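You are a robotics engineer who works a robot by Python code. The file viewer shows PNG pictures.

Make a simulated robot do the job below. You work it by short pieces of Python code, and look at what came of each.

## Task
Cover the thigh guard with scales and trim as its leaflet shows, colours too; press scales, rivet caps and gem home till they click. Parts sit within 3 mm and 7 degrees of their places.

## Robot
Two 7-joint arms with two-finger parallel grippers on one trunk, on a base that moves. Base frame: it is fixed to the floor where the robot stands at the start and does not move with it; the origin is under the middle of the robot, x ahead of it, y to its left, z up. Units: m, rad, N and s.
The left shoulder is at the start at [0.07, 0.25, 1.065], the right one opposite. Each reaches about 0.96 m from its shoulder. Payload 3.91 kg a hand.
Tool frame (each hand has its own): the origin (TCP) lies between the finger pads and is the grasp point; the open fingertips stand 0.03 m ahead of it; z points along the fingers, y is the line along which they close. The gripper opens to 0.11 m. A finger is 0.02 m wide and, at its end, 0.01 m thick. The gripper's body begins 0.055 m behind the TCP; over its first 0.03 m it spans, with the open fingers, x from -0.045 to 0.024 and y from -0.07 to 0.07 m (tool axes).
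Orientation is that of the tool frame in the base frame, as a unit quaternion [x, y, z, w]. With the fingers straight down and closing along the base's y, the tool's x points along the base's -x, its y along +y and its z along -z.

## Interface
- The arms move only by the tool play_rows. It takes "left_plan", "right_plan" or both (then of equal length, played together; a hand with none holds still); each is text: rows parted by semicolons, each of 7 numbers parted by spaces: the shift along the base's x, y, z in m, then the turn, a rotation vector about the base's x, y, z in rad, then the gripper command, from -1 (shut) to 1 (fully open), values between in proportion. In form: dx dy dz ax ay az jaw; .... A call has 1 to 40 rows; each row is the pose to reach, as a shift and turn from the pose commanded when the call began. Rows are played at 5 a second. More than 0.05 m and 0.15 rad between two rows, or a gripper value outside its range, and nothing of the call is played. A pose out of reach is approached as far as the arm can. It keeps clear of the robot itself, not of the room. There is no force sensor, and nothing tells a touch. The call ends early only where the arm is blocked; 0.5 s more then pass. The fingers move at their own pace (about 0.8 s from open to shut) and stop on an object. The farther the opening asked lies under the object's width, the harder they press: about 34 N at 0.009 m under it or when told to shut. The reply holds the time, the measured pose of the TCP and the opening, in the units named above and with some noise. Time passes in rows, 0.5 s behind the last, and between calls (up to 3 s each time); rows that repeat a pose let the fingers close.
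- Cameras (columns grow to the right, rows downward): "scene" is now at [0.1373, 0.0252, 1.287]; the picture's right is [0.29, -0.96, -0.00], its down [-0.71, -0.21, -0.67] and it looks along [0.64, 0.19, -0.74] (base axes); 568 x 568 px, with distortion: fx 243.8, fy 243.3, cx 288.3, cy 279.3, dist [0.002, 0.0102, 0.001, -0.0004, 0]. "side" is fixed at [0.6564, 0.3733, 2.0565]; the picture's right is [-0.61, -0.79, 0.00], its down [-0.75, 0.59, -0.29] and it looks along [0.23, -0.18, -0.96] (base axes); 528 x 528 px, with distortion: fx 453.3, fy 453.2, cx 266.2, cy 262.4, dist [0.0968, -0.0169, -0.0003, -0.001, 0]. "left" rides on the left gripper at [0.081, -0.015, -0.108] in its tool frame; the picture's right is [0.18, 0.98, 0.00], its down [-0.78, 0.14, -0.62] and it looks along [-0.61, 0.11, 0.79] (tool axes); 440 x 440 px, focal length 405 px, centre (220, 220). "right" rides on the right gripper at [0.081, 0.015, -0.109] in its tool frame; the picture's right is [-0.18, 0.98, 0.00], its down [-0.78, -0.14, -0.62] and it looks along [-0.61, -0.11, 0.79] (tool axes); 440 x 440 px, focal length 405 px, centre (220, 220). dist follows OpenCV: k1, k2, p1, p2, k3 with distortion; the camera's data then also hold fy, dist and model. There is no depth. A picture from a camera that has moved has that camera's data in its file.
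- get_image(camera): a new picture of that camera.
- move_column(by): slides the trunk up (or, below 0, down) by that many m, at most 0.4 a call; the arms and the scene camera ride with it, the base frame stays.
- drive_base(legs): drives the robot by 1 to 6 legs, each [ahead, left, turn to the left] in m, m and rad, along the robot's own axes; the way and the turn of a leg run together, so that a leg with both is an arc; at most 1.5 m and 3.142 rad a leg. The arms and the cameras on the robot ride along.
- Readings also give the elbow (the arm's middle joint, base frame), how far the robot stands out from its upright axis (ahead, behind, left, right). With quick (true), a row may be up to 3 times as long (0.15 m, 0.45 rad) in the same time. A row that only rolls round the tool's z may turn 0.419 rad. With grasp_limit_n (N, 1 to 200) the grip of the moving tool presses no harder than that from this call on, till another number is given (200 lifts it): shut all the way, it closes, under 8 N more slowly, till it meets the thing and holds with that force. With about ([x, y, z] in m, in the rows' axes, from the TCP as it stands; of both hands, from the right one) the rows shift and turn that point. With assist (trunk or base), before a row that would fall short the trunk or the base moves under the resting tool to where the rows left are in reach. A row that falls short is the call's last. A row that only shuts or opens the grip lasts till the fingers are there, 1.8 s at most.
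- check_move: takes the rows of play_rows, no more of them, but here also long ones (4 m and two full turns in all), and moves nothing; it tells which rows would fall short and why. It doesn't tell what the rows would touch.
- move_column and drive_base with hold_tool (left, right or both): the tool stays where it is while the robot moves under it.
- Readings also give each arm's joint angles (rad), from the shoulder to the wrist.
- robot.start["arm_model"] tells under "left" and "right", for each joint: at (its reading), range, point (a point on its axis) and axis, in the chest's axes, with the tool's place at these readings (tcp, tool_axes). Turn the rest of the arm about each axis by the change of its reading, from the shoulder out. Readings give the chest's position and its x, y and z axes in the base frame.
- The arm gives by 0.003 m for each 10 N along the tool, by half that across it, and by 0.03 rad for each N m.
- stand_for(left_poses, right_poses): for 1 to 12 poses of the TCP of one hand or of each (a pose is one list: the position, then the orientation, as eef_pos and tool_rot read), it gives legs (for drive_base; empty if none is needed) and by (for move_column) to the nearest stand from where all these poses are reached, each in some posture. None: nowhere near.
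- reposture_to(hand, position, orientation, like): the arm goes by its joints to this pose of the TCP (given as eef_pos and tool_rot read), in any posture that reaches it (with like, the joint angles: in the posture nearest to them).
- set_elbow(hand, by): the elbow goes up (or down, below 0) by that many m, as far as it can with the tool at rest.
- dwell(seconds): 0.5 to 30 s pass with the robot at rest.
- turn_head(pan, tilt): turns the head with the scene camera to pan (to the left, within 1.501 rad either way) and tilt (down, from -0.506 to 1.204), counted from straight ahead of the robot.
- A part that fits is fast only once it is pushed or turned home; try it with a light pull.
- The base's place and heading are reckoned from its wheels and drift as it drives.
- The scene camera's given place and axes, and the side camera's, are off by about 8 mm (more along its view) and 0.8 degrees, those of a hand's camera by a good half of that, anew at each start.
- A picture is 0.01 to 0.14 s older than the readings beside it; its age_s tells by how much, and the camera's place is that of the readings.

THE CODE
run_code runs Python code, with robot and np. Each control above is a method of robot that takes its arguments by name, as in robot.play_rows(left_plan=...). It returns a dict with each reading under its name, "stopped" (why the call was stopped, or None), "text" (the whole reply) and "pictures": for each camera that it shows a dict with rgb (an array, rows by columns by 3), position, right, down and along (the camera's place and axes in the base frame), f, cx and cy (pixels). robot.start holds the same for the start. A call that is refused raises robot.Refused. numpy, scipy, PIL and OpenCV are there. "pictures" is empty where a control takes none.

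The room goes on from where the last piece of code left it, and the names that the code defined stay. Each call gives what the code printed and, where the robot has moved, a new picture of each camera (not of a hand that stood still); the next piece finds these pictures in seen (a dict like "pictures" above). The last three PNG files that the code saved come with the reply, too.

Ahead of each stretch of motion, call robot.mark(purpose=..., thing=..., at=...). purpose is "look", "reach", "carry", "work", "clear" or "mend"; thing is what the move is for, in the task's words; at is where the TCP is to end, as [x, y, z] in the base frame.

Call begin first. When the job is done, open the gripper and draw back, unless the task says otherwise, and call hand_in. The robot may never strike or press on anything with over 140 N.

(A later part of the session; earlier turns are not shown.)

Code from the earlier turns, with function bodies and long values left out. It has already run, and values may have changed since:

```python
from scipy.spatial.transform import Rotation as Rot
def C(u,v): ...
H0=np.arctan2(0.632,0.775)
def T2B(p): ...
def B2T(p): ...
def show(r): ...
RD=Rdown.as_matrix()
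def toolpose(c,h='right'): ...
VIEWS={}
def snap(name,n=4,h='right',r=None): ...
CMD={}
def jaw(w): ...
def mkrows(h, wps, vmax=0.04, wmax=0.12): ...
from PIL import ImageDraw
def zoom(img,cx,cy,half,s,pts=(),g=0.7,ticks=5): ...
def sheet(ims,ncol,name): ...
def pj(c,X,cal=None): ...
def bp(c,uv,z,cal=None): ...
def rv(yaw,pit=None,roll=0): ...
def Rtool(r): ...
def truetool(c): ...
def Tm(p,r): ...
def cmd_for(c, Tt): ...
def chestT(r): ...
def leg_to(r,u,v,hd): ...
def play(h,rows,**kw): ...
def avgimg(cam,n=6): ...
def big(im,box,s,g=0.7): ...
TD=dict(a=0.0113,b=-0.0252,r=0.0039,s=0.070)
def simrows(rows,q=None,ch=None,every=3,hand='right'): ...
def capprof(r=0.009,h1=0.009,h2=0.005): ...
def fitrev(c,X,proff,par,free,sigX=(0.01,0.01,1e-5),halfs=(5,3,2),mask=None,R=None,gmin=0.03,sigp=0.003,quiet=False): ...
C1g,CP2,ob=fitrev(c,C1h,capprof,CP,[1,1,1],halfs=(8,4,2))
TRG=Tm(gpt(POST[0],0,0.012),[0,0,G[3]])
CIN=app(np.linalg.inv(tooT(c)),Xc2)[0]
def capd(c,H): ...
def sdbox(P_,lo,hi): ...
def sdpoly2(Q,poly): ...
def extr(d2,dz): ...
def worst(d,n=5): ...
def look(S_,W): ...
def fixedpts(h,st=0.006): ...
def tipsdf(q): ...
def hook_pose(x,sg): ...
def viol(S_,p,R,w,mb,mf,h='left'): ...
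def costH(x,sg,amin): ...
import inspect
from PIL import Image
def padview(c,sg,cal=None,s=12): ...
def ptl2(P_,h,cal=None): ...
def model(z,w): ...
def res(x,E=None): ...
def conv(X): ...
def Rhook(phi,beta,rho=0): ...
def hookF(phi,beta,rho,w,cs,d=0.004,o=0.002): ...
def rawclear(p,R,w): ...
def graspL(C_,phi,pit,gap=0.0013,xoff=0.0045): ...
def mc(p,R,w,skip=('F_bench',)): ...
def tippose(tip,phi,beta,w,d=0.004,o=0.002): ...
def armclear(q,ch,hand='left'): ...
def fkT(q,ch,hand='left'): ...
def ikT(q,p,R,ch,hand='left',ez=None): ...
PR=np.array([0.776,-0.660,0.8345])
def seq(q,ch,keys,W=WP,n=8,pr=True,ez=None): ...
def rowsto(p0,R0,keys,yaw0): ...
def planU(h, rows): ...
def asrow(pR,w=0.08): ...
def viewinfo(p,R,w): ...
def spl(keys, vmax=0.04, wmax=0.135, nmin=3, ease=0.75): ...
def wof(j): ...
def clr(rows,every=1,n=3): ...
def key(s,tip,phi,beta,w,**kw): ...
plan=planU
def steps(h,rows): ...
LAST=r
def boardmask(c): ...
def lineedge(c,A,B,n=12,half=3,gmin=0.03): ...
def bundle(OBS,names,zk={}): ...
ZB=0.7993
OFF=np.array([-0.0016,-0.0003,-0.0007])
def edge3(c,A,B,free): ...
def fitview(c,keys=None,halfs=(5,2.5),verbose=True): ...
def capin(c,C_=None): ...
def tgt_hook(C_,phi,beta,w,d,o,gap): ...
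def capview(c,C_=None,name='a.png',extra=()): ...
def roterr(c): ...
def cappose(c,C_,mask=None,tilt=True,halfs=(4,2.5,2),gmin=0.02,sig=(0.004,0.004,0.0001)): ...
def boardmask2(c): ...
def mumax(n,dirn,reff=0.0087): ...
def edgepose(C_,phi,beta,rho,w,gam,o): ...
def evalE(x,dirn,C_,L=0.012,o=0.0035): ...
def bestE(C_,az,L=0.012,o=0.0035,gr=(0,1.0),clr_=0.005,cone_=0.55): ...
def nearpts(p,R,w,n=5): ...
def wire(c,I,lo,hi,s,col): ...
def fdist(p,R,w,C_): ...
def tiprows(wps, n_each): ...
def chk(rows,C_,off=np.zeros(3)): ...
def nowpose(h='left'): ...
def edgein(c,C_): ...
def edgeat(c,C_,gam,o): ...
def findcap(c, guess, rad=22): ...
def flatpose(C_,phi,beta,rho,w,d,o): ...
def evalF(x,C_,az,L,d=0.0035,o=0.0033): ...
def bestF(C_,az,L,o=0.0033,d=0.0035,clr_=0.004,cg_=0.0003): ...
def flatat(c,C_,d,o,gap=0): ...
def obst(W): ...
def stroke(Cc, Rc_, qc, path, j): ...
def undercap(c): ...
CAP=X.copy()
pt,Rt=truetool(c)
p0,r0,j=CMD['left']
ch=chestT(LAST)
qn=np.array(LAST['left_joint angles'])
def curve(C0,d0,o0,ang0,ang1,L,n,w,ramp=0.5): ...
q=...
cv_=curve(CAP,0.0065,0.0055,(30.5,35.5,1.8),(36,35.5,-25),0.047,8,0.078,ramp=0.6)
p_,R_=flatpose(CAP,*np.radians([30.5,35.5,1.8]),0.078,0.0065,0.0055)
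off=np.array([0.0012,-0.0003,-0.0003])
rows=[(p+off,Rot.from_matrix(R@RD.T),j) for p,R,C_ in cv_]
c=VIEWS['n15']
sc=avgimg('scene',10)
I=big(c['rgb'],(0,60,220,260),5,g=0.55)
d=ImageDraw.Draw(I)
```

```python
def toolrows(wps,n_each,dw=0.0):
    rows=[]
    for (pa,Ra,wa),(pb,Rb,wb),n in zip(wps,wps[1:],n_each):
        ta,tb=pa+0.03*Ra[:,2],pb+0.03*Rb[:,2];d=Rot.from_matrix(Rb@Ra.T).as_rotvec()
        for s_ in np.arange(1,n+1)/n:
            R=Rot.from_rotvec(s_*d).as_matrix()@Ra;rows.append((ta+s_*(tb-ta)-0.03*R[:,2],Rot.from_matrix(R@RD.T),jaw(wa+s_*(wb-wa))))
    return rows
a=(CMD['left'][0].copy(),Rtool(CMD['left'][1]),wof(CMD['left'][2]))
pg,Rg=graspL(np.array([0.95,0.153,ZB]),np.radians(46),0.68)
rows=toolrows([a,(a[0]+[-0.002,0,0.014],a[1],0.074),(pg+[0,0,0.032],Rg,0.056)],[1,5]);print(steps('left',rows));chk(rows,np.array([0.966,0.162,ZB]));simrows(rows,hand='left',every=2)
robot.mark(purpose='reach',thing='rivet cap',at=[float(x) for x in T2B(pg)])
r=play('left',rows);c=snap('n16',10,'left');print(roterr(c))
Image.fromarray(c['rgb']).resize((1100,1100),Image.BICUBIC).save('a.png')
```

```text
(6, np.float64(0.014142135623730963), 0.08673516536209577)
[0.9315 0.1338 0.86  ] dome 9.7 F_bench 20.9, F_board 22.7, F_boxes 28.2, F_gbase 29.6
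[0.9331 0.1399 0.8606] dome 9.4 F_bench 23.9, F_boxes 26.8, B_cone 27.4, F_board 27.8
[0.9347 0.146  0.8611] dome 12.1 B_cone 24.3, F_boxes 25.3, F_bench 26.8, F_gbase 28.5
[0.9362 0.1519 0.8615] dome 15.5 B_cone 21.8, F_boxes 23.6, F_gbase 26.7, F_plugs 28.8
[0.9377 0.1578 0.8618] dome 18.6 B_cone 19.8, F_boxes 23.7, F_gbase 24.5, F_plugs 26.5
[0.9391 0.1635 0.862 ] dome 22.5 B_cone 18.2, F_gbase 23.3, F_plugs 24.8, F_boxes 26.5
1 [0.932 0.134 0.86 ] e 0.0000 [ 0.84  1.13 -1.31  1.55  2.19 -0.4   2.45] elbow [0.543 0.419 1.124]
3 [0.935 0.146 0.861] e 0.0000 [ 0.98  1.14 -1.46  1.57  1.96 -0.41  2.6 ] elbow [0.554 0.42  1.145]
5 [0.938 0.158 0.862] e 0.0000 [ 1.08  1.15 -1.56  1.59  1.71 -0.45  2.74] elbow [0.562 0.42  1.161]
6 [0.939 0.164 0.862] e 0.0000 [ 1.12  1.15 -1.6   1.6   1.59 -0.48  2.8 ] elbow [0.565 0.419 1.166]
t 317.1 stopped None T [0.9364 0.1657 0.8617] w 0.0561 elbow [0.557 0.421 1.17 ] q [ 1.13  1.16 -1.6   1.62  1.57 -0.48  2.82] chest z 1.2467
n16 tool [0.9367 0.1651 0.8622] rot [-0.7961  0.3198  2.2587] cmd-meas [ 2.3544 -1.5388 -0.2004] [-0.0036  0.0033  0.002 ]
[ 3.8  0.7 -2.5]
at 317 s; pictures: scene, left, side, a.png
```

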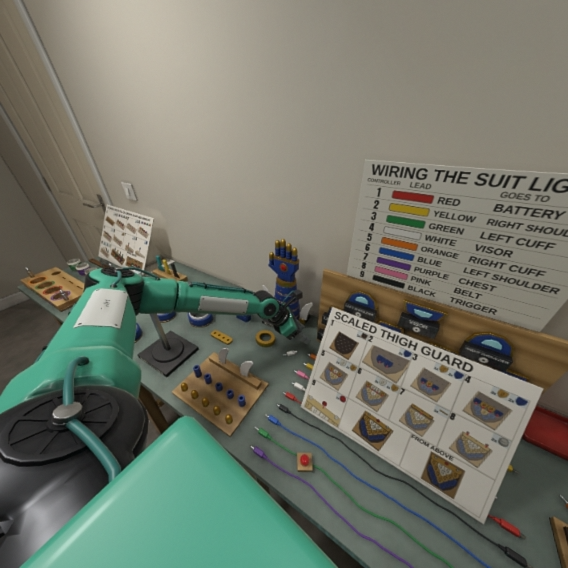

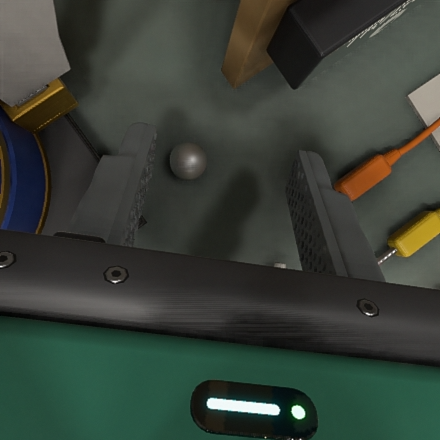

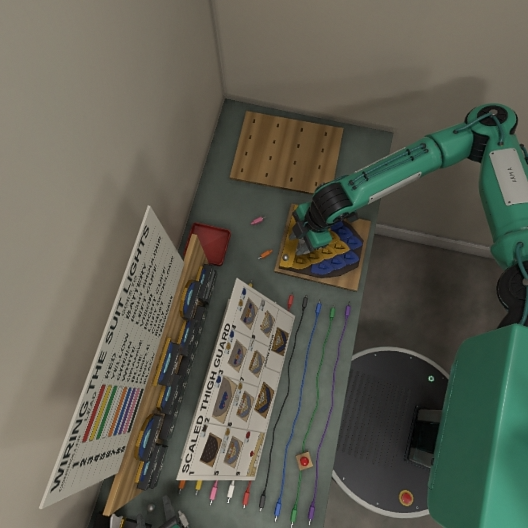

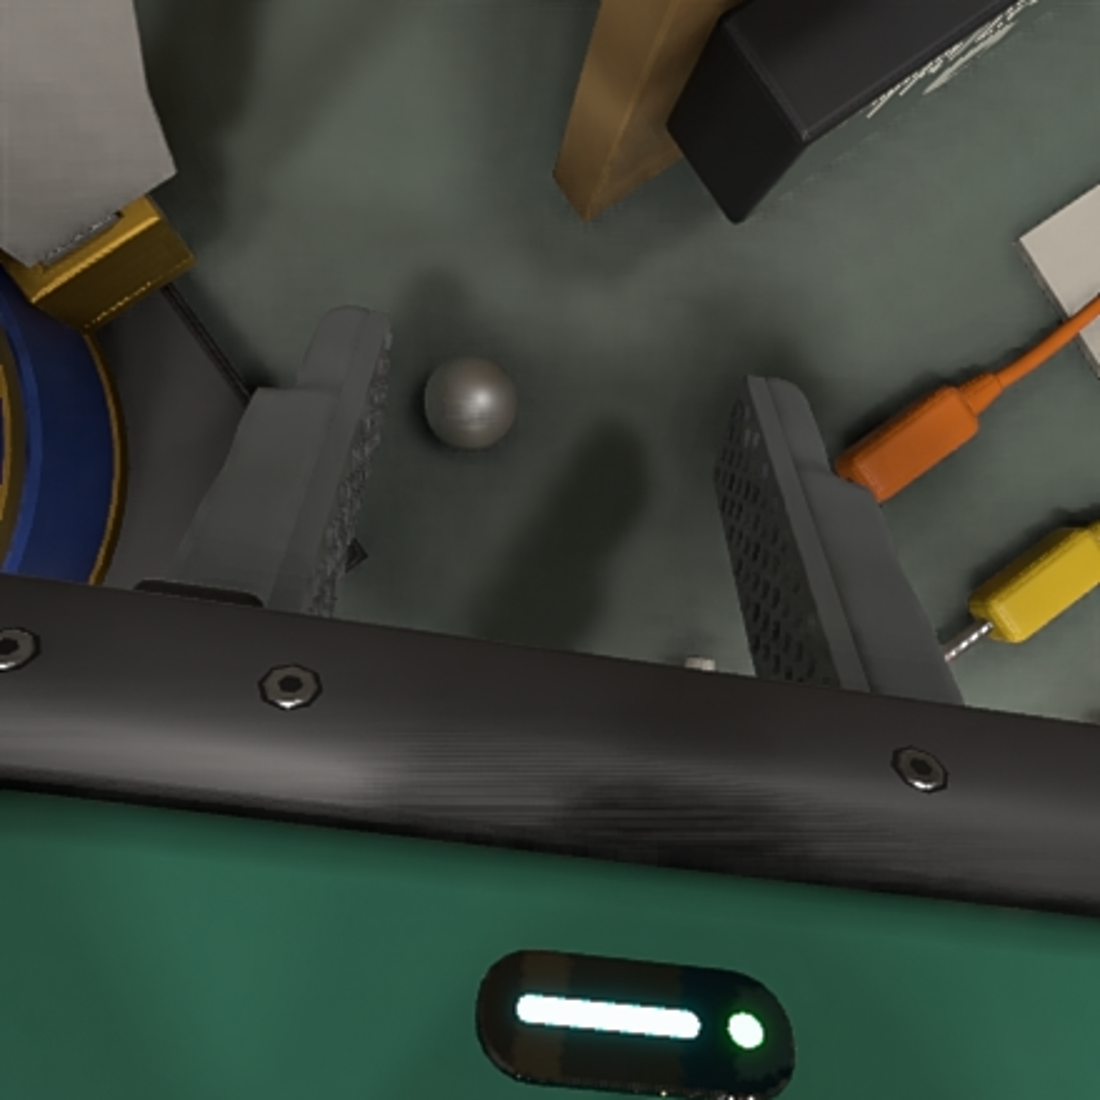

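```python
c=VIEWS['n16'];E=fitview(c);X=bp(c,(188,161),ZB+0.006);X[2]=ZB
X,_,ob=fitrev(c,X,capprof,CP2,[0,0,0],halfs=(4,2,2),gmin=0.02);CAP=X.copy()
X2,_,_=fitrev(c,X,capprof,CP2,[0,0,0],halfs=(2,2),gmin=0.02,sigX=(0.01,0.01,0.01))
print('base corner',bp(c,(146.5,222),0.811),bp(c,[(70,115),(98,155)],0.811),'ring',np.round(bp(c,[(38,135),(48,165),(50,190),(46,215),(40,234)],0.813),4))
pt,Rt=truetool(c);print('cap in tool',np.round(Rt.T@(CAP-pt)*1000,1),np.round(pt,4))
ch=chestT(LAST);qn=np.array(LAST['left_joint angles'])
for pit in(0.5,0.6,0.7):
  for f in(42,48):
    for sh,w_ in((0,0.03),(0.008,0.044),(0.014,0.056)):
        p,R=graspL(CAP-OFF,np.radians(f),pit);p=p+sh*R[:,1];m_,d=mc(p,R,w_);q2,e=ikT(qn,p+OFF,R,ch);print(pit,f,sh,np.round(q2[4:],2),worst(d,5))
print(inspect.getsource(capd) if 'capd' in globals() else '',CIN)
```

```text
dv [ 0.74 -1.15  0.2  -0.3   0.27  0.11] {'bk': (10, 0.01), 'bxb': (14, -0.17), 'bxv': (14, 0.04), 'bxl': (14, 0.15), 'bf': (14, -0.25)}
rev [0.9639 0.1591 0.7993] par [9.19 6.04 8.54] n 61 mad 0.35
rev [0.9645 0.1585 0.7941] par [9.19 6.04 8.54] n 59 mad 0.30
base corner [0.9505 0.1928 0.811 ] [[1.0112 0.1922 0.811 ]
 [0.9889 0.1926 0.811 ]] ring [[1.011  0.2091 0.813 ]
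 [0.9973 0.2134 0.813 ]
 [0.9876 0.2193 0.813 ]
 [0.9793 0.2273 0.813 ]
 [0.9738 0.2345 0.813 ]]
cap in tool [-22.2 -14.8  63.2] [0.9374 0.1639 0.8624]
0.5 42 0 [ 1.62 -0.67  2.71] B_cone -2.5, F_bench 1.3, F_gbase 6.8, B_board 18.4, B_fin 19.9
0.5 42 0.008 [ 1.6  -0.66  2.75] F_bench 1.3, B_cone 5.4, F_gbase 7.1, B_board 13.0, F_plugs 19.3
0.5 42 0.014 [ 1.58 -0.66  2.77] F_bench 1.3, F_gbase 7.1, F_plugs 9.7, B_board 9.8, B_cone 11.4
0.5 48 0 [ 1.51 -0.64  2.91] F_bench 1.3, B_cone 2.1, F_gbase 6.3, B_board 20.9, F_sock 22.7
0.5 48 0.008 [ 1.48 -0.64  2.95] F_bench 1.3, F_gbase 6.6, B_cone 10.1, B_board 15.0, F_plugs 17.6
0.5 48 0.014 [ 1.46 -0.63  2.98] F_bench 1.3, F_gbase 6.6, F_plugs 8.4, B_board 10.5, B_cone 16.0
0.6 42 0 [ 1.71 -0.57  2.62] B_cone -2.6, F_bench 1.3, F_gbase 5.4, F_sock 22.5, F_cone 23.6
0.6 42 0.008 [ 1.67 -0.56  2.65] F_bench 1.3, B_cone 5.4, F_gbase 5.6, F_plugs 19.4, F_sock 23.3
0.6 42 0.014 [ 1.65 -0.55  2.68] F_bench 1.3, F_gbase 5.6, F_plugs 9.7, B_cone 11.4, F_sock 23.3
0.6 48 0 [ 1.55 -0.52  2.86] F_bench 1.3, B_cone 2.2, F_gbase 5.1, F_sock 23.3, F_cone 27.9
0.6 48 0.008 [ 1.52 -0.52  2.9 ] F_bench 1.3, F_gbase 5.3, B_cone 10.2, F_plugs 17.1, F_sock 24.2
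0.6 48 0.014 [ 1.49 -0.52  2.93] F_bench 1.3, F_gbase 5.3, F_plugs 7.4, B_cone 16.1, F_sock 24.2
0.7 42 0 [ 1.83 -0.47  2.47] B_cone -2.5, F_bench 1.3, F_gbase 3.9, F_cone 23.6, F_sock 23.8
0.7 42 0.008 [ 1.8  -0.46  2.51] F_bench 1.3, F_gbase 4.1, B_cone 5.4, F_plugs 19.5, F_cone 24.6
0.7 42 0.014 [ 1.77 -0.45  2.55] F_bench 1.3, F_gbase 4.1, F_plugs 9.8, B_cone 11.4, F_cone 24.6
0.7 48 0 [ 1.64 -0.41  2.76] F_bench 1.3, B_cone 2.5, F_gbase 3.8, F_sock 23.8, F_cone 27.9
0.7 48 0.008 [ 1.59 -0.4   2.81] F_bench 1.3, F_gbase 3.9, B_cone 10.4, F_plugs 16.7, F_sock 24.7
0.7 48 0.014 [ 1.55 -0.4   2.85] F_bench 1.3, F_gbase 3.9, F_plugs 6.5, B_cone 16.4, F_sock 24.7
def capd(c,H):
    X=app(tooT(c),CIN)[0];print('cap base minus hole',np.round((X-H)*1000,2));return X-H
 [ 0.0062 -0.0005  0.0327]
at 317 s; pictures: none, as the robot has not moved
```

```python
PHG,PIG=np.radians(43),0.5
pg,Rg=graspL(CAP,PHG,PIG,gap=0.0016,xoff=0.0063);pg=pg+0.012*Rg[:,1]
p1,r1=cmd_for(c,Tm(pg,Rg));off=p1-pg;print(off)
a=(CMD['left'][0].copy(),Rtool(CMD['left'][1]),wof(CMD['left'][2]));R1=Rtool(r1)
rows=toolrows([a,(p1+[0,0,0.014],R1,0.052),(p1+[0,0,0.004],R1,0.052),(p1,R1,0.052)],[3,1,1]);print(steps('left',rows));chk(rows,CAP,-off)
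print(robot.check_move(left_plan=plan('left',rows))['text'])
r=play('left',rows);c=snap('n17',10,'left');print(roterr(c));E=fitview(c)
X,_,ob=fitrev(c,CAP,capprof,CP2,[0,0,0],halfs=(4,2,2),gmin=0.02);print(X-CAP)
def graspinfo(c,X):
    pt,Rt=truetool(c);q=Rt.T@(X-pt);up=Rt[2];t=(0.0297-q[2])/up[2];low=min((pt+Rt@[xx,yy,0.0297])[2] for xx in(-0.01,0.01) for yy in(-c['w']/2,c['w']/2))
    print('cap base in tool',np.round(q*1000,1),'tip edge crosses the axis at height %.1f, x %.1f; lowest corner over base %.1f'%(t*1000,(q[0]+t*up[0])*1000,(low-X[2])*1000));return q
graspinfo(c,X);capview(c,X)
```

```text
[ 0.0016 -0.0003 -0.0004]
(5, np.float64(0.010000000000000009), 0.061224058801928896)
[0.943  0.1614 0.8565] dome 18.6 B_cone 16.8, F_gbase 19.2, F_plugs 20.3, F_boxes 25.1
[0.9469 0.1592 0.851 ] dome 13.3 B_cone 14.2, F_gbase 16.2, F_plugs 17.4, B_board 21.5
[0.9508 0.1569 0.8453] dome 8.9 B_board 10.0, B_cone 11.5, F_gbase 14.6, F_bench 15.6
[0.9508 0.1569 0.8353] dome 5.4 F_bench 5.6, B_board 10.0, B_cone 10.6, F_gbase 10.9
[0.9508 0.1569 0.8313] dome 5.3 F_bench 1.6, F_gbase 7.7, B_board 10.0, B_cone 10.2
every row is in reach
t 318.5 stopped None T [0.9485 0.1562 0.8311] w 0.0517 elbow [0.595 0.4   1.157] q [ 1.15  1.05 -1.63  1.5   1.54 -0.65  2.82] chest z 1.2467
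n17 tool [0.9484 0.1572 0.8324] rot [-0.5843  0.2523  2.2612] cmd-meas [ 2.3423 -0.3048 -1.0877] [0.003  0.0015 0.0031]
[ 0.3 -3.3 -2.1]
dv [ 1.34 -2.21 -0.95  0.02  1.61  0.21] {'bk': (9, 0.13), 'bxb': (14, 0.04), 'bxv': (14, 0.34), 'bxl': (14, 0.01), 'bf': (14, -0.53)}
rev [0.9639 0.159  0.7993] par [9.19 6.04 8.54] n 71 mad 0.35
[ 0.0001 -0.0001 -0.    ]
cap base in tool [ -9.5 -13.2  31.6] tip edge crosses the axis at height 2.1, x -8.5; lowest corner over base 1.4
at 318 s; pictures: scene, left, side, a.png
```

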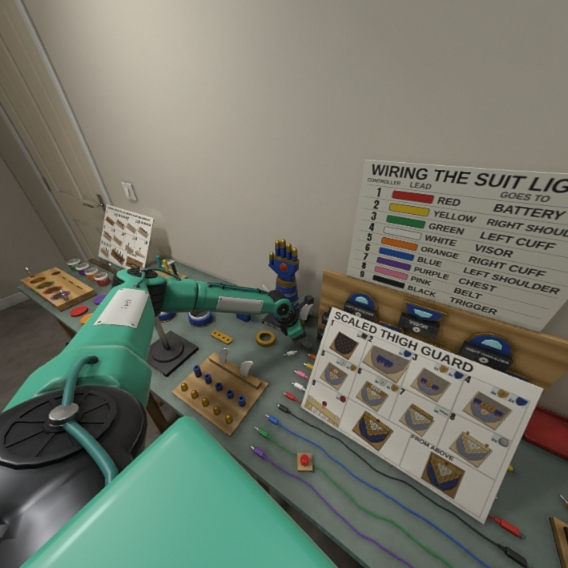

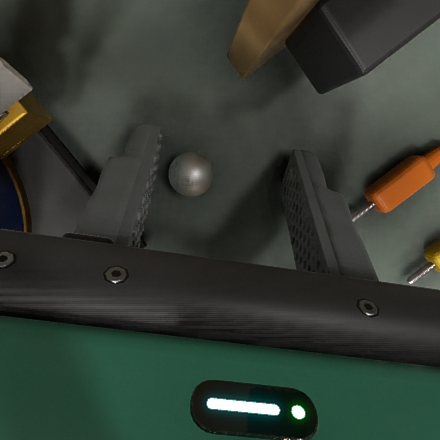

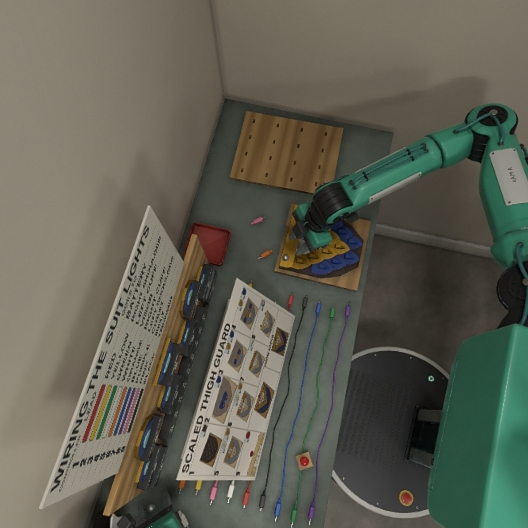

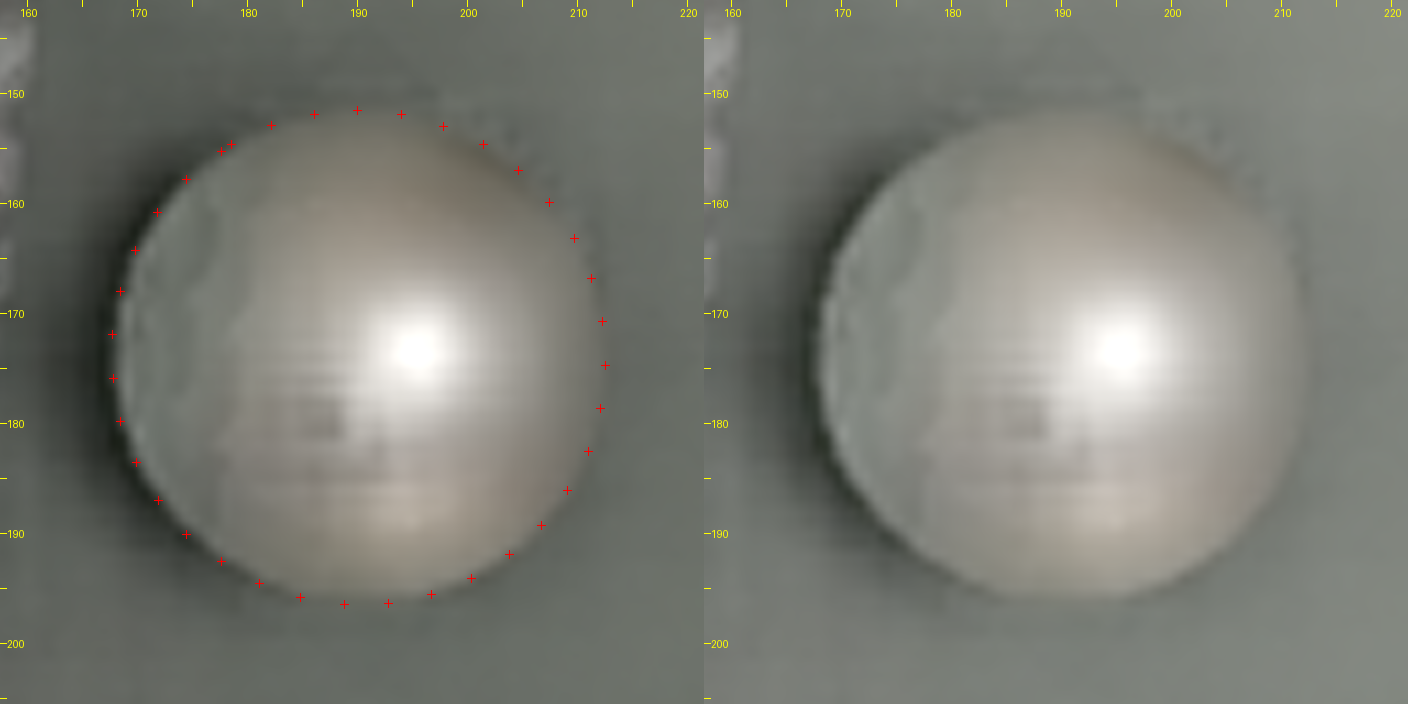

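```python
p0,r0,j=CMD['left'];bk=np.array([-np.sin(PHG),np.cos(PHG),0]);p1=p0+bk*0.003
rows=mkrows('left',[(p1,r0,jaw(0.047),1),(p1,r0,jaw(0.044),1),(p1,r0,jaw(0.023),3)])
r=play('left',rows);c=snap('n18',10,'left');print(roterr(c));E=fitview(c)
pt,Rt=truetool(c);Xg=pt+Rt@[-0.007,-0.002,0.032];Xg[2]=ZB
X,_,ob=fitrev(c,Xg,capprof,CP2,[0,0,0],halfs=(5,3,2),gmin=0.02);graspinfo(c,X);capview(c,X)
```

```text
t 319.8 stopped None T [0.9461 0.1606 0.8323] w 0.0228 elbow [0.593 0.401 1.158] q [ 1.15  1.06 -1.63  1.51  1.55 -0.65  2.81] chest z 1.2467
n18 tool [0.9467 0.1589 0.8312] rot [-0.5802  0.2561  2.2642] cmd-meas [2.0256 0.1882 0.1508] [-0.0011 -0.0024  0.0001]
[-1.3  1.5 -0.6]
dv [ 1.47 -1.78 -0.13 -0.07  0.76  0.2 ] {'bk': (7, 0.15), 'bxb': (14, -0.01), 'bxv': (14, 0.22), 'bxl': (9, 0.03), 'bf': (14, -0.36)}
rev [0.9547 0.1505 0.7993] par [9.19 6.04 8.54] n 31 mad 0.76
cap base in tool [-7.1 -0.4 32.4] tip edge crosses the axis at height 3.0, x -5.6; lowest corner over base 0.9
at 320 s; pictures: scene, left, side, a.png
```

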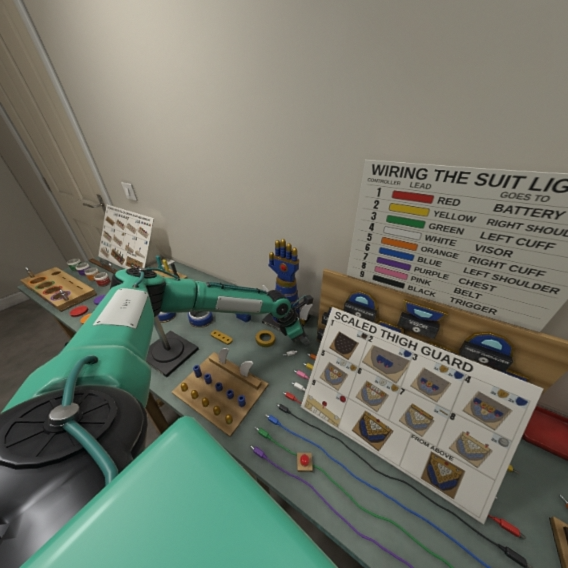

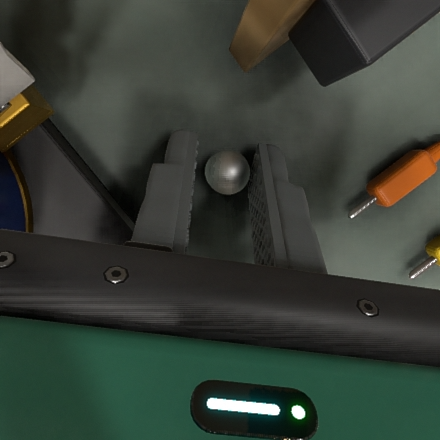

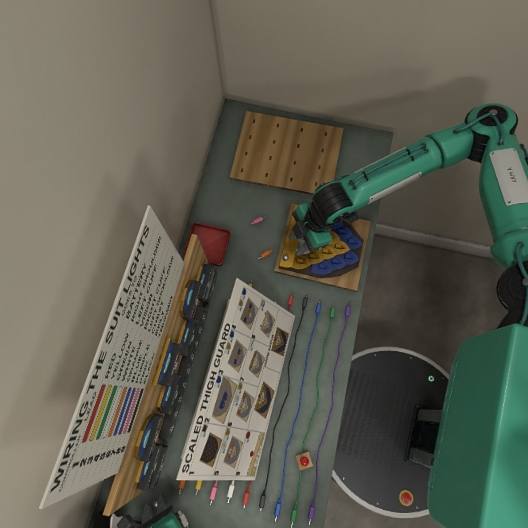

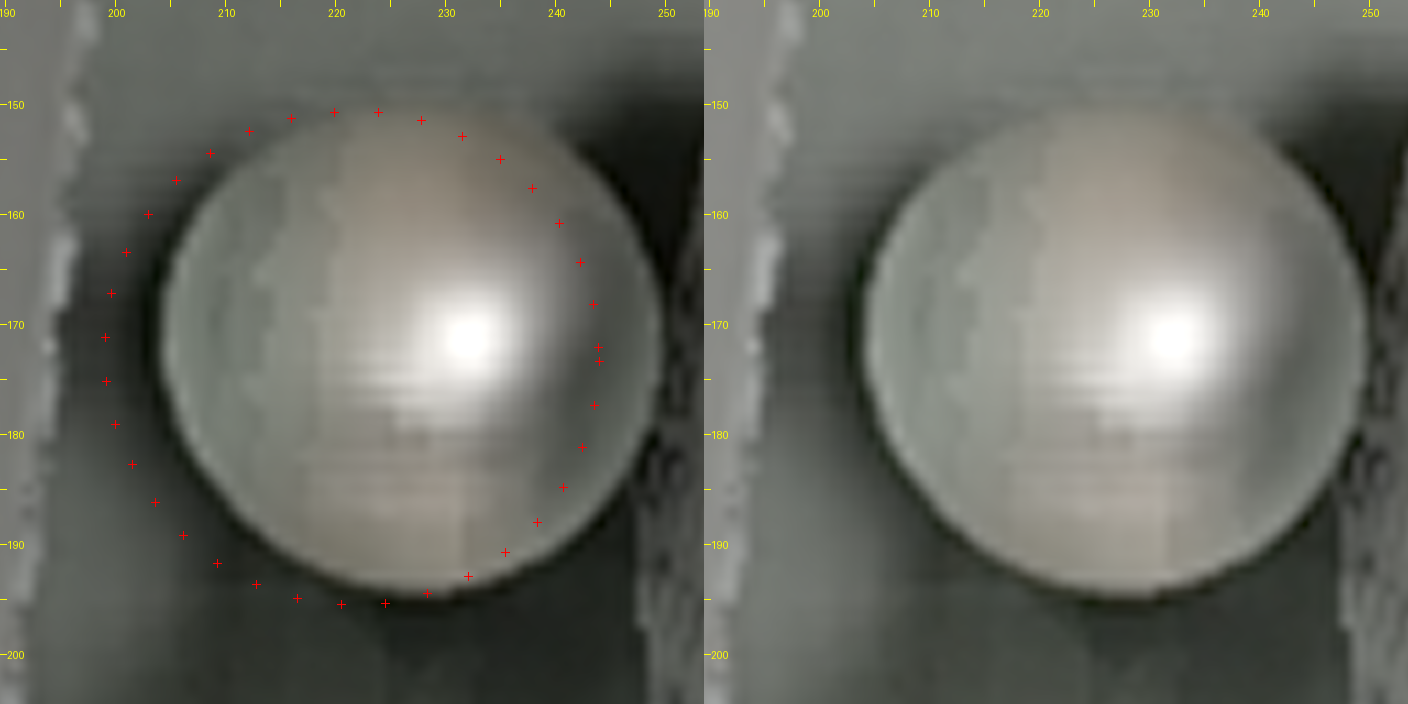

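```python
X=bp(c,(227,172.3),ZB+0.006);X[2]=ZB
X,_,ob=fitrev(c,X,capprof,CP2,[0,0,0],halfs=(2,2),gmin=0.02);graspinfo(c,X)
p0,r0,j=CMD['left']
r=play('left',mkrows('left',[(p0,r0,jaw(0.007),2)]));c=snap('n19',12,'left');print(roterr(c));E=fitview(c)
pt,Rt=truetool(c);Xg=pt+Rt@[-0.0068,0,0.0325];Xg[2]=ZB
nomask=np.zeros((440,440),bool)
X,_,ob=fitrev(c,Xg,capprof,CP2,[0,0,0],halfs=(3,2,2),gmin=0.02,mask=nomask);CINL=graspinfo(c,X);capview(c,X)
```

```text
rev [0.9536 0.1484 0.7993] par [9.19 6.04 8.54] n 59 mad 0.31
cap base in tool [-6.4  1.8 32.7] tip edge crosses the axis at height 3.5, x -4.8; lowest corner over base 0.9
t 320.6 stopped None T [0.9463 0.1611 0.8323] w 0.0165 elbow [0.593 0.401 1.158] q [ 1.15  1.06 -1.62  1.5   1.56 -0.65  2.81] chest z 1.2467
n19 tool [0.9466 0.1596 0.8312] rot [-0.5789  0.2568  2.2644] cmd-meas [ 2.1011 -0.4415  0.1775] [-0.0024 -0.0031 -0.    ]
[-1.4  2.6 -0.9]
dv [ 1.59 -1.96 -0.14 -0.07  0.97  0.17] {'bk': (7, 0.19), 'bxb': (14, -0.05), 'bxv': (14, 0.19), 'bxl': (9, 0.04), 'bf': (14, -0.34)}
rev [0.9552 0.1503 0.7993] par [9.19 6.04 8.54] n 61 mad 0.17
cap base in tool [-6.3 -0.4 32.7] tip edge crosses the axis at height 3.5, x -4.7; lowest corner over base 0.9
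at 321 s; pictures: scene, left, side, a.png
```

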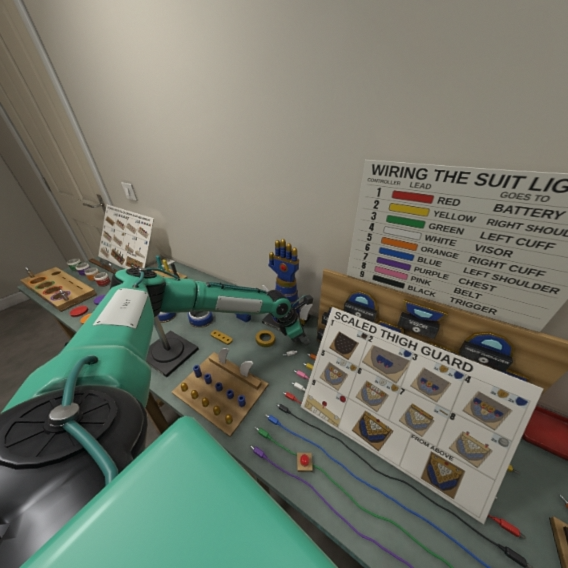

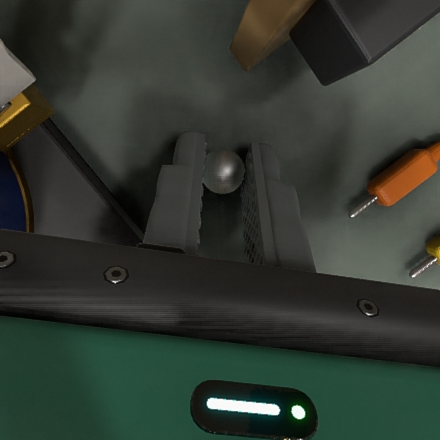

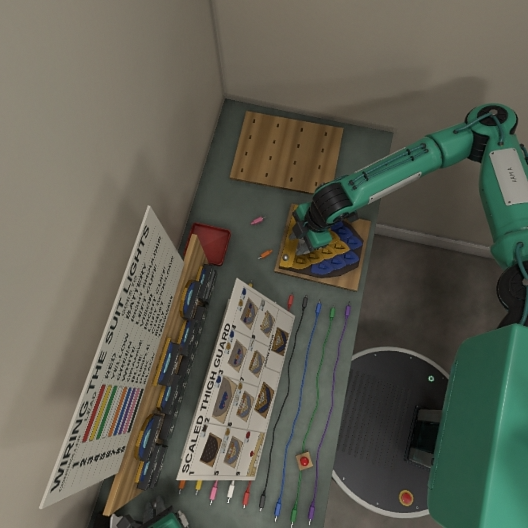

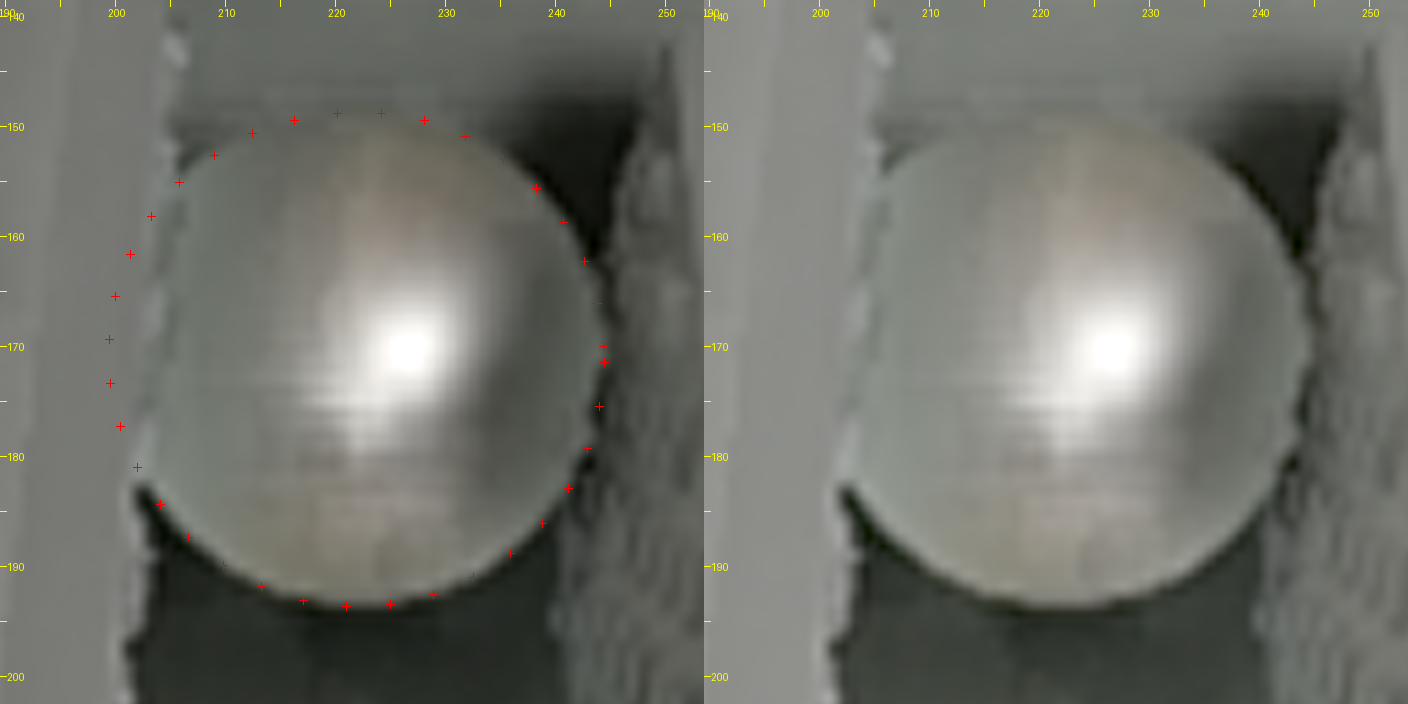

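```python
print(TD,TRG if 'TRG' in globals() else None)
ch=chestT(LAST);qn=np.array(LAST['left_joint angles']);qr=np.array(LAST['right_joint angles'])
b_now=B2T([*LAST['robot x, y, heading'][:2],0]);hd_now=LAST['robot x, y, heading'][2]-H0;print(b_now,hd_now)
def ride(ch,st):
    Rz=Rot.from_euler('z',st[2]-hd_now).as_matrix();return (np.r_[st[:2],0]+Rz@(ch[0]-b_now*[1,1,0]),Rz@ch[1]),Rz
def GP(C_,phi,pit=0.5):
    R=Rtool(rv(np.radians(phi+90),pit));return np.array(C_)-R@CINL-OFF,R
W3=dict(U0=GP((0.94,0.16,0.84),43),U1=GP((0.86,0.165,0.92),42),U2=GP((0.71,0.10,0.97),38))
q2=seq(qn,ch,['U0','U1','U2'],W=W3)[-1]
for st in[(0.25,-0.22,-0.45),(0.24,-0.25,-0.40),(0.27,-0.2,-0.55)]:
    ch2,Rz=ride(ch,st);p,R,Pw=fkT(q2,ch2);pr,Rr,Pr=fkT(qr,ch2,'right');print(st,'left rides to',np.round(p,3),worst(rawclear(p-OFF,R,0.017),2),'right',np.round(pr,3),'elbow',np.round(Pr[3],3))
    for phi in(10,-10,-30):
        W3.update(V=GP((0.70,-0.38,0.95),(phi+18)/2),W=GP((0.77,-0.62,0.88),phi),P=GP(PR,phi));print('  phi',phi);seq(q2,ch2,['V','P'],W=W3)
```

```text
{'a': 0.011, 'b': -0.025, 'r': 0.004, 's': 0.07} [[ 0.9999  0.0171  0.      0.7771]
 [-0.0171  0.9999 -0.     -0.59  ]
 [-0.      0.      1.      0.8321]
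 [ 0.      0.      0.      1.    ]]
[ 0.2669 -0.16    0.    ] -0.10511127549339638
U0  e0.0000 [ 1.2   1.12 -1.61  1.59  1.55 -0.71  2.84] min|q6| 0.66 0.068 cone [0.578 0.414 1.177]
U1  e0.0000 [ 1.28  1.35 -1.59  1.93  1.49 -0.82  2.96] min|q6| 0.72 0.100 stand [0.507 0.455 1.216]
U2  e0.0000 [-0.06  0.84  0.14  2.42  1.15 -1.63  2.99] min|q6| 0.95 0.136 bench [0.398 0.381 0.982]
(0.25, -0.22, -0.45) left rides to [ 0.751 -0.116  1.002] F_leaf 56.5, B_leaf 69.2 right [ 0.574 -0.739  0.942] elbow [ 0.157 -0.863  1.156]
  phi 10
V   e0.0000 [ 0.31  0.09 -0.45  2.24  0.44 -1.97  3.  ] min|q6| 1.78 0.026 bench [ 0.561 -0.062  0.873]
P   e0.0000 [ 0.66 -0.26 -0.6   1.16  0.32 -1.35  2.87] min|q6| 1.35 0.049 leaf [ 0.599 -0.235  0.954]
  phi -10
V   e0.0000 [ 0.4   0.23 -0.52  2.21  0.67 -1.88  3.  ] min|q6| 1.74 0.047 bench [ 0.611 -0.024  0.893]
P   e0.0000 [ 0.77 -0.19 -0.71  1.06  0.64 -1.35  2.56] min|q6| 1.35 0.018 leaf [ 0.643 -0.226  0.978]
  phi -30
V   e0.0000 [ 0.48  0.35 -0.59  2.17  0.86 -1.79  2.94] min|q6| 1.69 0.072 bench [0.651 0.005 0.918]
P   e0.0000 [ 0.9  -0.17 -0.8   0.89  0.91 -1.37  2.19] min|q6| 1.37 -0.011 leaf [ 0.672 -0.236  1.014]
(0.24, -0.25, -0.4) left rides to [ 0.736 -0.121  1.002] F_leaf 69.8, B_leaf 84.3 right [ 0.59  -0.753  0.942] elbow [ 0.179 -0.897  1.156]
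  phi 10
V   e0.0000 [ 0.33  0.14 -0.45  2.24  0.53 -1.95  3.  ] min|q6| 1.77 0.031 bench [ 0.558 -0.058  0.877]
P   e0.0000 [ 0.66 -0.23 -0.65  1.19  0.37 -1.37  2.86] min|q6| 1.37 0.049 leaf [ 0.593 -0.239  0.951]
  phi -10
V   e0.0000 [ 0.42  0.29 -0.53  2.21  0.75 -1.85  2.99] min|q6| 1.72 0.056 bench [ 0.606 -0.016  0.903]
P   e0.0000 [ 0.78 -0.16 -0.75  1.09  0.69 -1.35  2.55] min|q6| 1.35 0.018 leaf [ 0.637 -0.229  0.977]
  phi -30
V   e0.0000 [ 0.5   0.39 -0.6   2.17  0.92 -1.77  2.9 ] min|q6| 1.68 0.080 plugs [0.638 0.009 0.927]
P   e0.0000 [ 0.89 -0.16 -0.83  0.92  0.94 -1.38  2.17] min|q6| 1.38 -0.011 leaf [ 0.664 -0.24   1.011]
(0.27, -0.2, -0.55) left rides to [ 0.779 -0.146  1.002] F_leaf 32.2, B_leaf 40.0 right [ 0.541 -0.749  0.942] elbow [ 0.113 -0.83   1.156]
  phi 10
V   e0.0033 [ 0.23  0.04 -0.39  2.31  0.33 -2.    2.98] min|q6| 1.81 0.015 bench [ 0.56  -0.072  0.862]
P   e0.0000 [ 0.6  -0.24 -0.52  1.24  0.24 -1.4   2.89] min|q6| 1.40 0.049 leaf [ 0.606 -0.236  0.939]
  phi -10
V   e0.0000 [ 0.31  0.18 -0.44  2.28  0.57 -1.95  2.99] min|q6| 1.76 0.030 bench [ 0.613 -0.04   0.876]
P   e0.0000 [ 0.71 -0.15 -0.61  1.16  0.55 -1.39  2.6 ] min|q6| 1.39 0.018 leaf [ 0.654 -0.225  0.959]
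  phi -30
V   e0.0000 [ 0.41  0.34 -0.53  2.25  0.8  -1.84  2.99] min|q6| 1.71 0.059 bench [ 0.67  -0.003  0.905]
P   e0.0000 [ 0.84 -0.1  -0.74  1.02  0.85 -1.4   2.28] min|q6| 1.40 -0.011 leaf [ 0.695 -0.228  0.993]
at 321 s; pictures: none, as the robot has not moved
```

```python
_obst2=obst
def obst(W):
    d=_obst2(W);Wt=W+OFF
    d['leaf']=np.minimum(extr(sdpoly2(Wt[:,[0,2]],[(0.725,0.79),(0.88,1.068),(0.905,1.066),(0.929,0.79)]),np.abs(Wt[:,1]+0.18)-0.195),np.minimum(sdbox(Wt,(0.72,-0.372,0.7),(0.927,0.044,0.802)),extr(sdpoly2(Wt[:,[0,2]],[(0.725,0.79),(0.88,1.068),(0.89,1.06),(0.75,0.79)]),np.abs(Wt[:,1]+0.162)-0.213)))
    d['guard']=sdbox(Wt,(0.55,-0.72,0.7),(0.81,-0.49,0.83));d['rwall']=Wt[:,1]+1.01
    return d
W3=dict(U0=GP((0.935,0.158,0.845),40),U1=GP((0.85,0.16,0.93),20),U2=GP((0.70,0.10,0.98),-10))
q2=seq(qn,ch,['U0','U1','U2'],W=W3)[-1]
for k in W3:print(k,worst(rawclear(*W3[k],0.017),3))
for st in[(0.25,-0.22,-0.45),(0.24,-0.25,-0.40),(0.26,-0.26,-0.45)]:
    ch2,Rz=ride(ch,st);p,R,Pw=fkT(q2,ch2);pr,Rr,Pr=fkT(qr,ch2,'right');print(st,'left rides to',np.round(p,3),worst(rawclear(p-OFF,R,0.017),2),'right',np.round(pr,3),'elbow',np.round(Pr[3],3))
    for phi in(-20,-35,-50):
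        W3.update(V=GP((0.70,-0.38,0.95),(phi-30)/2),W=GP((0.77,-0.62,0.88),phi),P=GP(PR,phi));print('  phi',phi,worst(rawclear(*W3['V'],0.017),2));seq(q2,ch2,['V','P'],W=W3)
```

```text
U0  e0.0000 [ 1.2   1.13 -1.61  1.6   1.58 -0.73  2.77] min|q6| 0.66 0.069 cone [0.575 0.416 1.178]
U1  e0.0000 [ 1.28  1.33 -1.55  1.85  1.77 -0.94  2.41] min|q6| 0.75 0.096 stand [0.514 0.453 1.215]
U2  e0.0000 [ 1.32  1.46 -1.52  2.22  1.85 -1.13  2.15] min|q6| 0.96 0.136 stand [0.468 0.469 1.232]
U0 B_cone 23.7, B_board 27.5, B_boxes 33.7
U1 B_boxes 82.3, B_leaf 88.8, F_leaf 91.8
U2 F_leaf 112.0, F_fins2 120.8, B_leaf 120.9
(0.25, -0.22, -0.45) left rides to [ 0.75  -0.113  1.012] B_leaf 41.4, F_leaf 60.3 right [ 0.574 -0.739  0.942] elbow [ 0.157 -0.863  1.156]
  phi -20 B_leaf 68.1, F_leaf 85.6
V   e0.0000 [ 1.33  0.74 -1.57  2.08  1.46 -1.03  2.89] min|q6| 1.03 0.084 leaf [0.804 0.076 1.174]
P   e0.0000 [ 1.21 -0.   -1.56  0.99  1.52 -0.95  2.58] min|q6| 0.95 0.040 leaf [ 0.752 -0.206  1.107]
  phi -35 B_leaf 65.7, F_leaf 85.6
V   e0.0000 [ 1.33  0.73 -1.57  2.04  1.55 -1.05  2.71] min|q6| 1.05 0.083 leaf [0.806 0.072 1.174]
P   e0.0000 [ 1.22 -0.06 -1.53  0.84  1.68 -1.06  2.18] min|q6| 1.03 0.039 leaf [ 0.742 -0.226  1.11 ]
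  phi -50 B_leaf 64.4, F_leaf 86.0
V   e0.0000 [ 1.34  0.71 -1.56  2.    1.63 -1.09  2.54] min|q6| 1.09 0.082 leaf [0.807 0.065 1.174]
P   e0.0000 [ 1.23 -0.15 -1.52  0.63  1.78 -1.2   1.81] min|q6| 1.09 0.051 leaf [ 0.722 -0.258  1.116]
(0.24, -0.25, -0.4) left rides to [ 0.734 -0.118  1.012] B_leaf 55.9, F_leaf 73.9 right [ 0.59  -0.753  0.942] elbow [ 0.179 -0.897  1.156]
  phi -20 B_leaf 68.1, F_leaf 85.6
V   e0.0000 [ 1.33  0.76 -1.57  2.07  1.5  -1.04  2.8 ] min|q6| 1.04 0.102 leaf [0.777 0.08  1.175]
P   e0.0000 [ 1.21  0.01 -1.57  1.02  1.54 -0.96  2.55] min|q6| 0.96 0.044 leaf [ 0.743 -0.208  1.106]
  phi -35 B_leaf 65.7, F_leaf 85.6
V   e0.0000 [ 1.33  0.74 -1.56  2.03  1.59 -1.07  2.63] min|q6| 1.07 0.100 leaf [0.779 0.074 1.175]
P   e0.0000 [ 1.22 -0.05 -1.54  0.87  1.69 -1.07  2.16] min|q6| 1.04 0.043 leaf [ 0.733 -0.228  1.109]
  phi -50 B_leaf 64.4, F_leaf 86.0
V   e0.0000 [ 1.34  0.73 -1.56  1.99  1.66 -1.11  2.46] min|q6| 1.10 0.094 leaf [0.781 0.067 1.175]
P   e0.0000 [ 1.23 -0.14 -1.53  0.67  1.79 -1.21  1.79] min|q6| 1.11 0.054 leaf [ 0.716 -0.26   1.115]
(0.26, -0.26, -0.45) left rides to [ 0.76  -0.153  1.012] B_leaf 32.6, F_leaf 51.6 right [ 0.584 -0.779  0.942] elbow [ 0.167 -0.903  1.156]
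  phi -20 B_leaf 68.1, F_leaf 85.6
V   e0.0000 [ 1.32  0.85 -1.57  2.18  1.45 -1.02  2.88] min|q6| 1.02 0.088 leaf [0.802 0.077 1.177]
P   e0.0000 [ 1.21  0.12 -1.58  1.19  1.47 -0.93  2.68] min|q6| 0.93 0.027 leaf [ 0.782 -0.202  1.105]
  phi -35 B_leaf 65.7, F_leaf 85.6
V   e0.0000 [ 1.32  0.84 -1.57  2.14  1.54 -1.05  2.7 ] min|q6| 1.05 0.086 leaf [0.804 0.072 1.177]
P   e0.0000 [ 1.21  0.07 -1.56  1.07  1.64 -1.03  2.29] min|q6| 1.01 0.023 leaf [ 0.776 -0.218  1.107]
  phi -50 B_leaf 64.4, F_leaf 86.0
V   e0.0000 [ 1.32  0.82 -1.57  2.1   1.62 -1.08  2.53] min|q6| 1.08 0.085 leaf [0.806 0.065 1.177]
P   e0.0000 [ 1.22  0.01 -1.55  0.92  1.75 -1.16  1.93] min|q6| 1.08 0.027 leaf [ 0.766 -0.243  1.11 ]
at 321 s; pictures: none, as the robot has not moved
```

```python
def kC(s,C_,phi,pit=0.5,w=0.007):
    R=Rtool(rv(np.radians(phi+90),pit));return (s,np.array(C_)-R@CINL,np.radians(phi+90),pit,w)
e0=Rot.from_rotvec(CMD['left'][1]).as_euler('ZYX');print(e0)
keys=[(0,CMD['left'][0],e0[0],e0[1],0.007),kC(0.17,(0.945,0.153,0.828),41),kC(0.55,(0.85,0.16,0.92),20),kC(1,(0.69,0.10,0.98),-12)]
rows=spl(keys,vmax=0.04,wmax=0.12,ease=0.7);print(steps('left',rows));clr(rows,1)
robot.mark(purpose='carry',thing='rivet cap',at=[float(x) for x in T2B(GP(PR,-25)[0])])
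r=play('left',rows);c=snap('n20',6,'left')
```

```text
[2.3248 0.5032 0.0016]
(17, np.float64(0.037668153311852456), 0.11467611645649403)
1 [0.948 0.159 0.834] F_bench 3.9, B_cone 9.8, B_board 11.8
2 [0.948 0.159 0.838] F_bench 7.6, B_cone 10.6, B_board 12.0
3 [0.946 0.16  0.843] B_cone 12.1, B_board 12.5, F_bench 13.0
4 [0.942 0.16  0.851] B_board 14.3, B_cone 14.9, F_bench 21.1
5 [0.936 0.161 0.863] B_board 18.9, B_cone 19.4, B_boxes 29.0
6 [0.924 0.162 0.881] B_board 27.5, B_cone 28.3, B_boxes 30.2
7 [0.903 0.165 0.905] B_board 39.9, B_boxes 41.8, B_cone 44.4
8 [0.875 0.168 0.93 ] B_boxes 56.2, B_board 63.2, B_cone 68.5
9 [0.846 0.169 0.952] B_boxes 79.8, B_leaf 85.2, B_board 92.4
10 [0.817 0.166 0.968] F_fins2 83.2, F_leaf 90.2, B_leaf 94.2
11 [0.789 0.157 0.982] F_fins2 77.4, F_leaf 86.2, B_leaf 103.7
12 [0.762 0.146 0.992] F_fins2 84.1, F_leaf 85.7, B_leaf 113.8
13 [0.74  0.135 1.   ] F_leaf 92.9, F_fins2 95.7, B_leaf 112.1
14 [0.722 0.126 1.005] F_leaf 102.9, F_fins2 105.1, B_leaf 114.9
15 [0.709 0.119 1.008] F_fins2 111.9, F_leaf 112.2, B_leaf 119.4
16 [0.699 0.114 1.01 ] F_fins2 117.3, F_leaf 119.1, B_leaf 123.7
17 [0.692 0.11  1.012] F_fins2 122.0, F_leaf 124.2, B_leaf 127.7
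t 324.6 stopped None T [0.6889 0.1097 1.0103] w 0.0165 elbow [0.458 0.472 1.232] q [ 1.26  1.48 -1.46  2.26  1.84 -1.14  2.13] chest z 1.2453
n20 tool [0.6904 0.1098 1.0116] rot [-0.3438  0.4199  1.3312] cmd-meas [1.3851 0.1986 0.1589] [ 0.004  -0.0002 -0.0001]
at 325 s; pictures: scene, left, side
```

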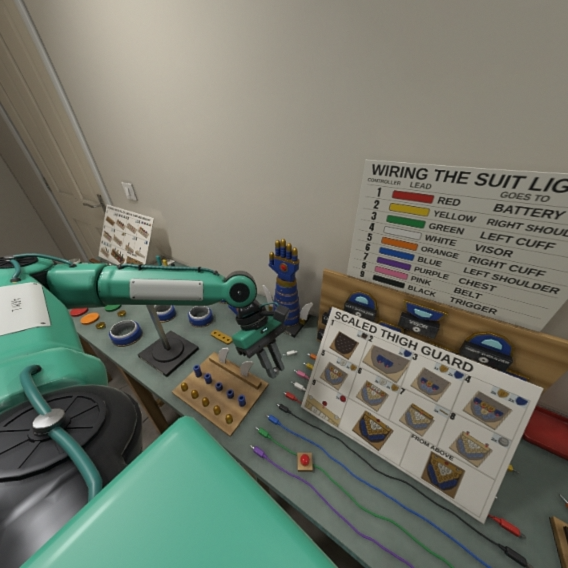

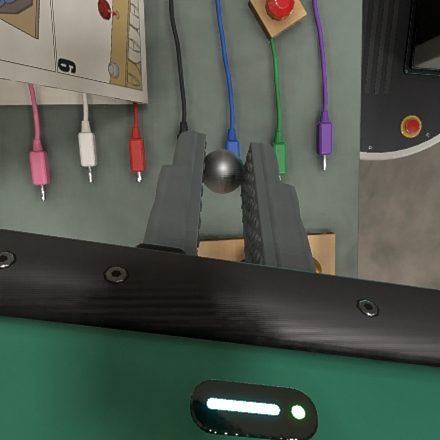

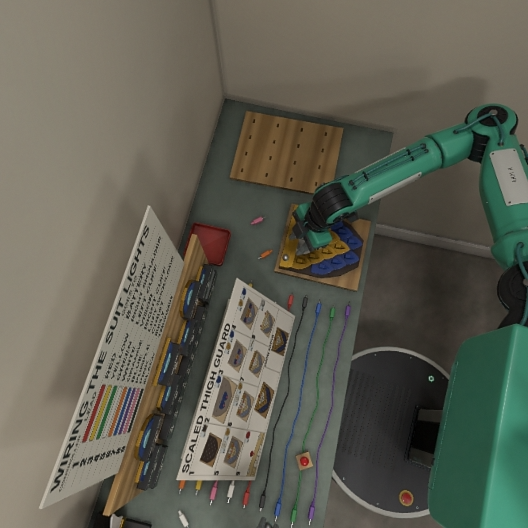

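```python
leg=leg_to(LAST,0.24,-0.24,-0.42);print(leg)
r=robot.drive_base(legs=[leg]);LAST=r;show(r)
r=robot.turn_head(pan=-0.25,tilt=0.9);LAST=r
for h in('left','right'):
    c=snap('d_'+h,10,h);p,rr=toolpose(c,h);CMD[h]=[p,rr,CMD[h][2]]
print(r['robot x, y, heading'])
sheet([big(VIEWS['d_right']['rgb'],(0,0,440,300),3),big(VIEWS['d_left']['rgb'],(0,0,440,300),3)],1,'a.png')
```

```text
[-0.0052808096212350044, -0.08459145086491256, -0.3148887245066036]
t 326.4 stopped None
left T [ 0.7248 -0.1112  1.0106] rot [-0.2657  0.4515  1.0275] w 0.0165 elbow [0.6152 0.3055 1.2289] q [ 1.26  1.48 -1.46  2.26  1.84 -1.14  2.13]
right T [ 0.584  -0.7478  0.9388] rot [ 0.0567 -0.3526  0.309 ] w 0.0361 elbow [ 0.1693 -0.885   1.1546] q [ 0.87  1.23 -1.11  2.06  1.25 -1.13  0.07]
d_left tool [ 0.7255 -0.111   1.0119] rot [-0.2642  0.4529  1.0281] cmd-meas [-33.7015 221.0002  -0.1489] [-0.0757 -0.0332  0.3029]
d_right tool [ 0.5835 -0.7489  0.9391] rot [ 0.0566 -0.3511  0.3108] cmd-meas [168.8505 209.9428   0.4563] [0.0563 0.0037 0.3093]
[0.3397, -0.0314, 0.275]
at 328 s; pictures: scene, right, left, side, a.png
```

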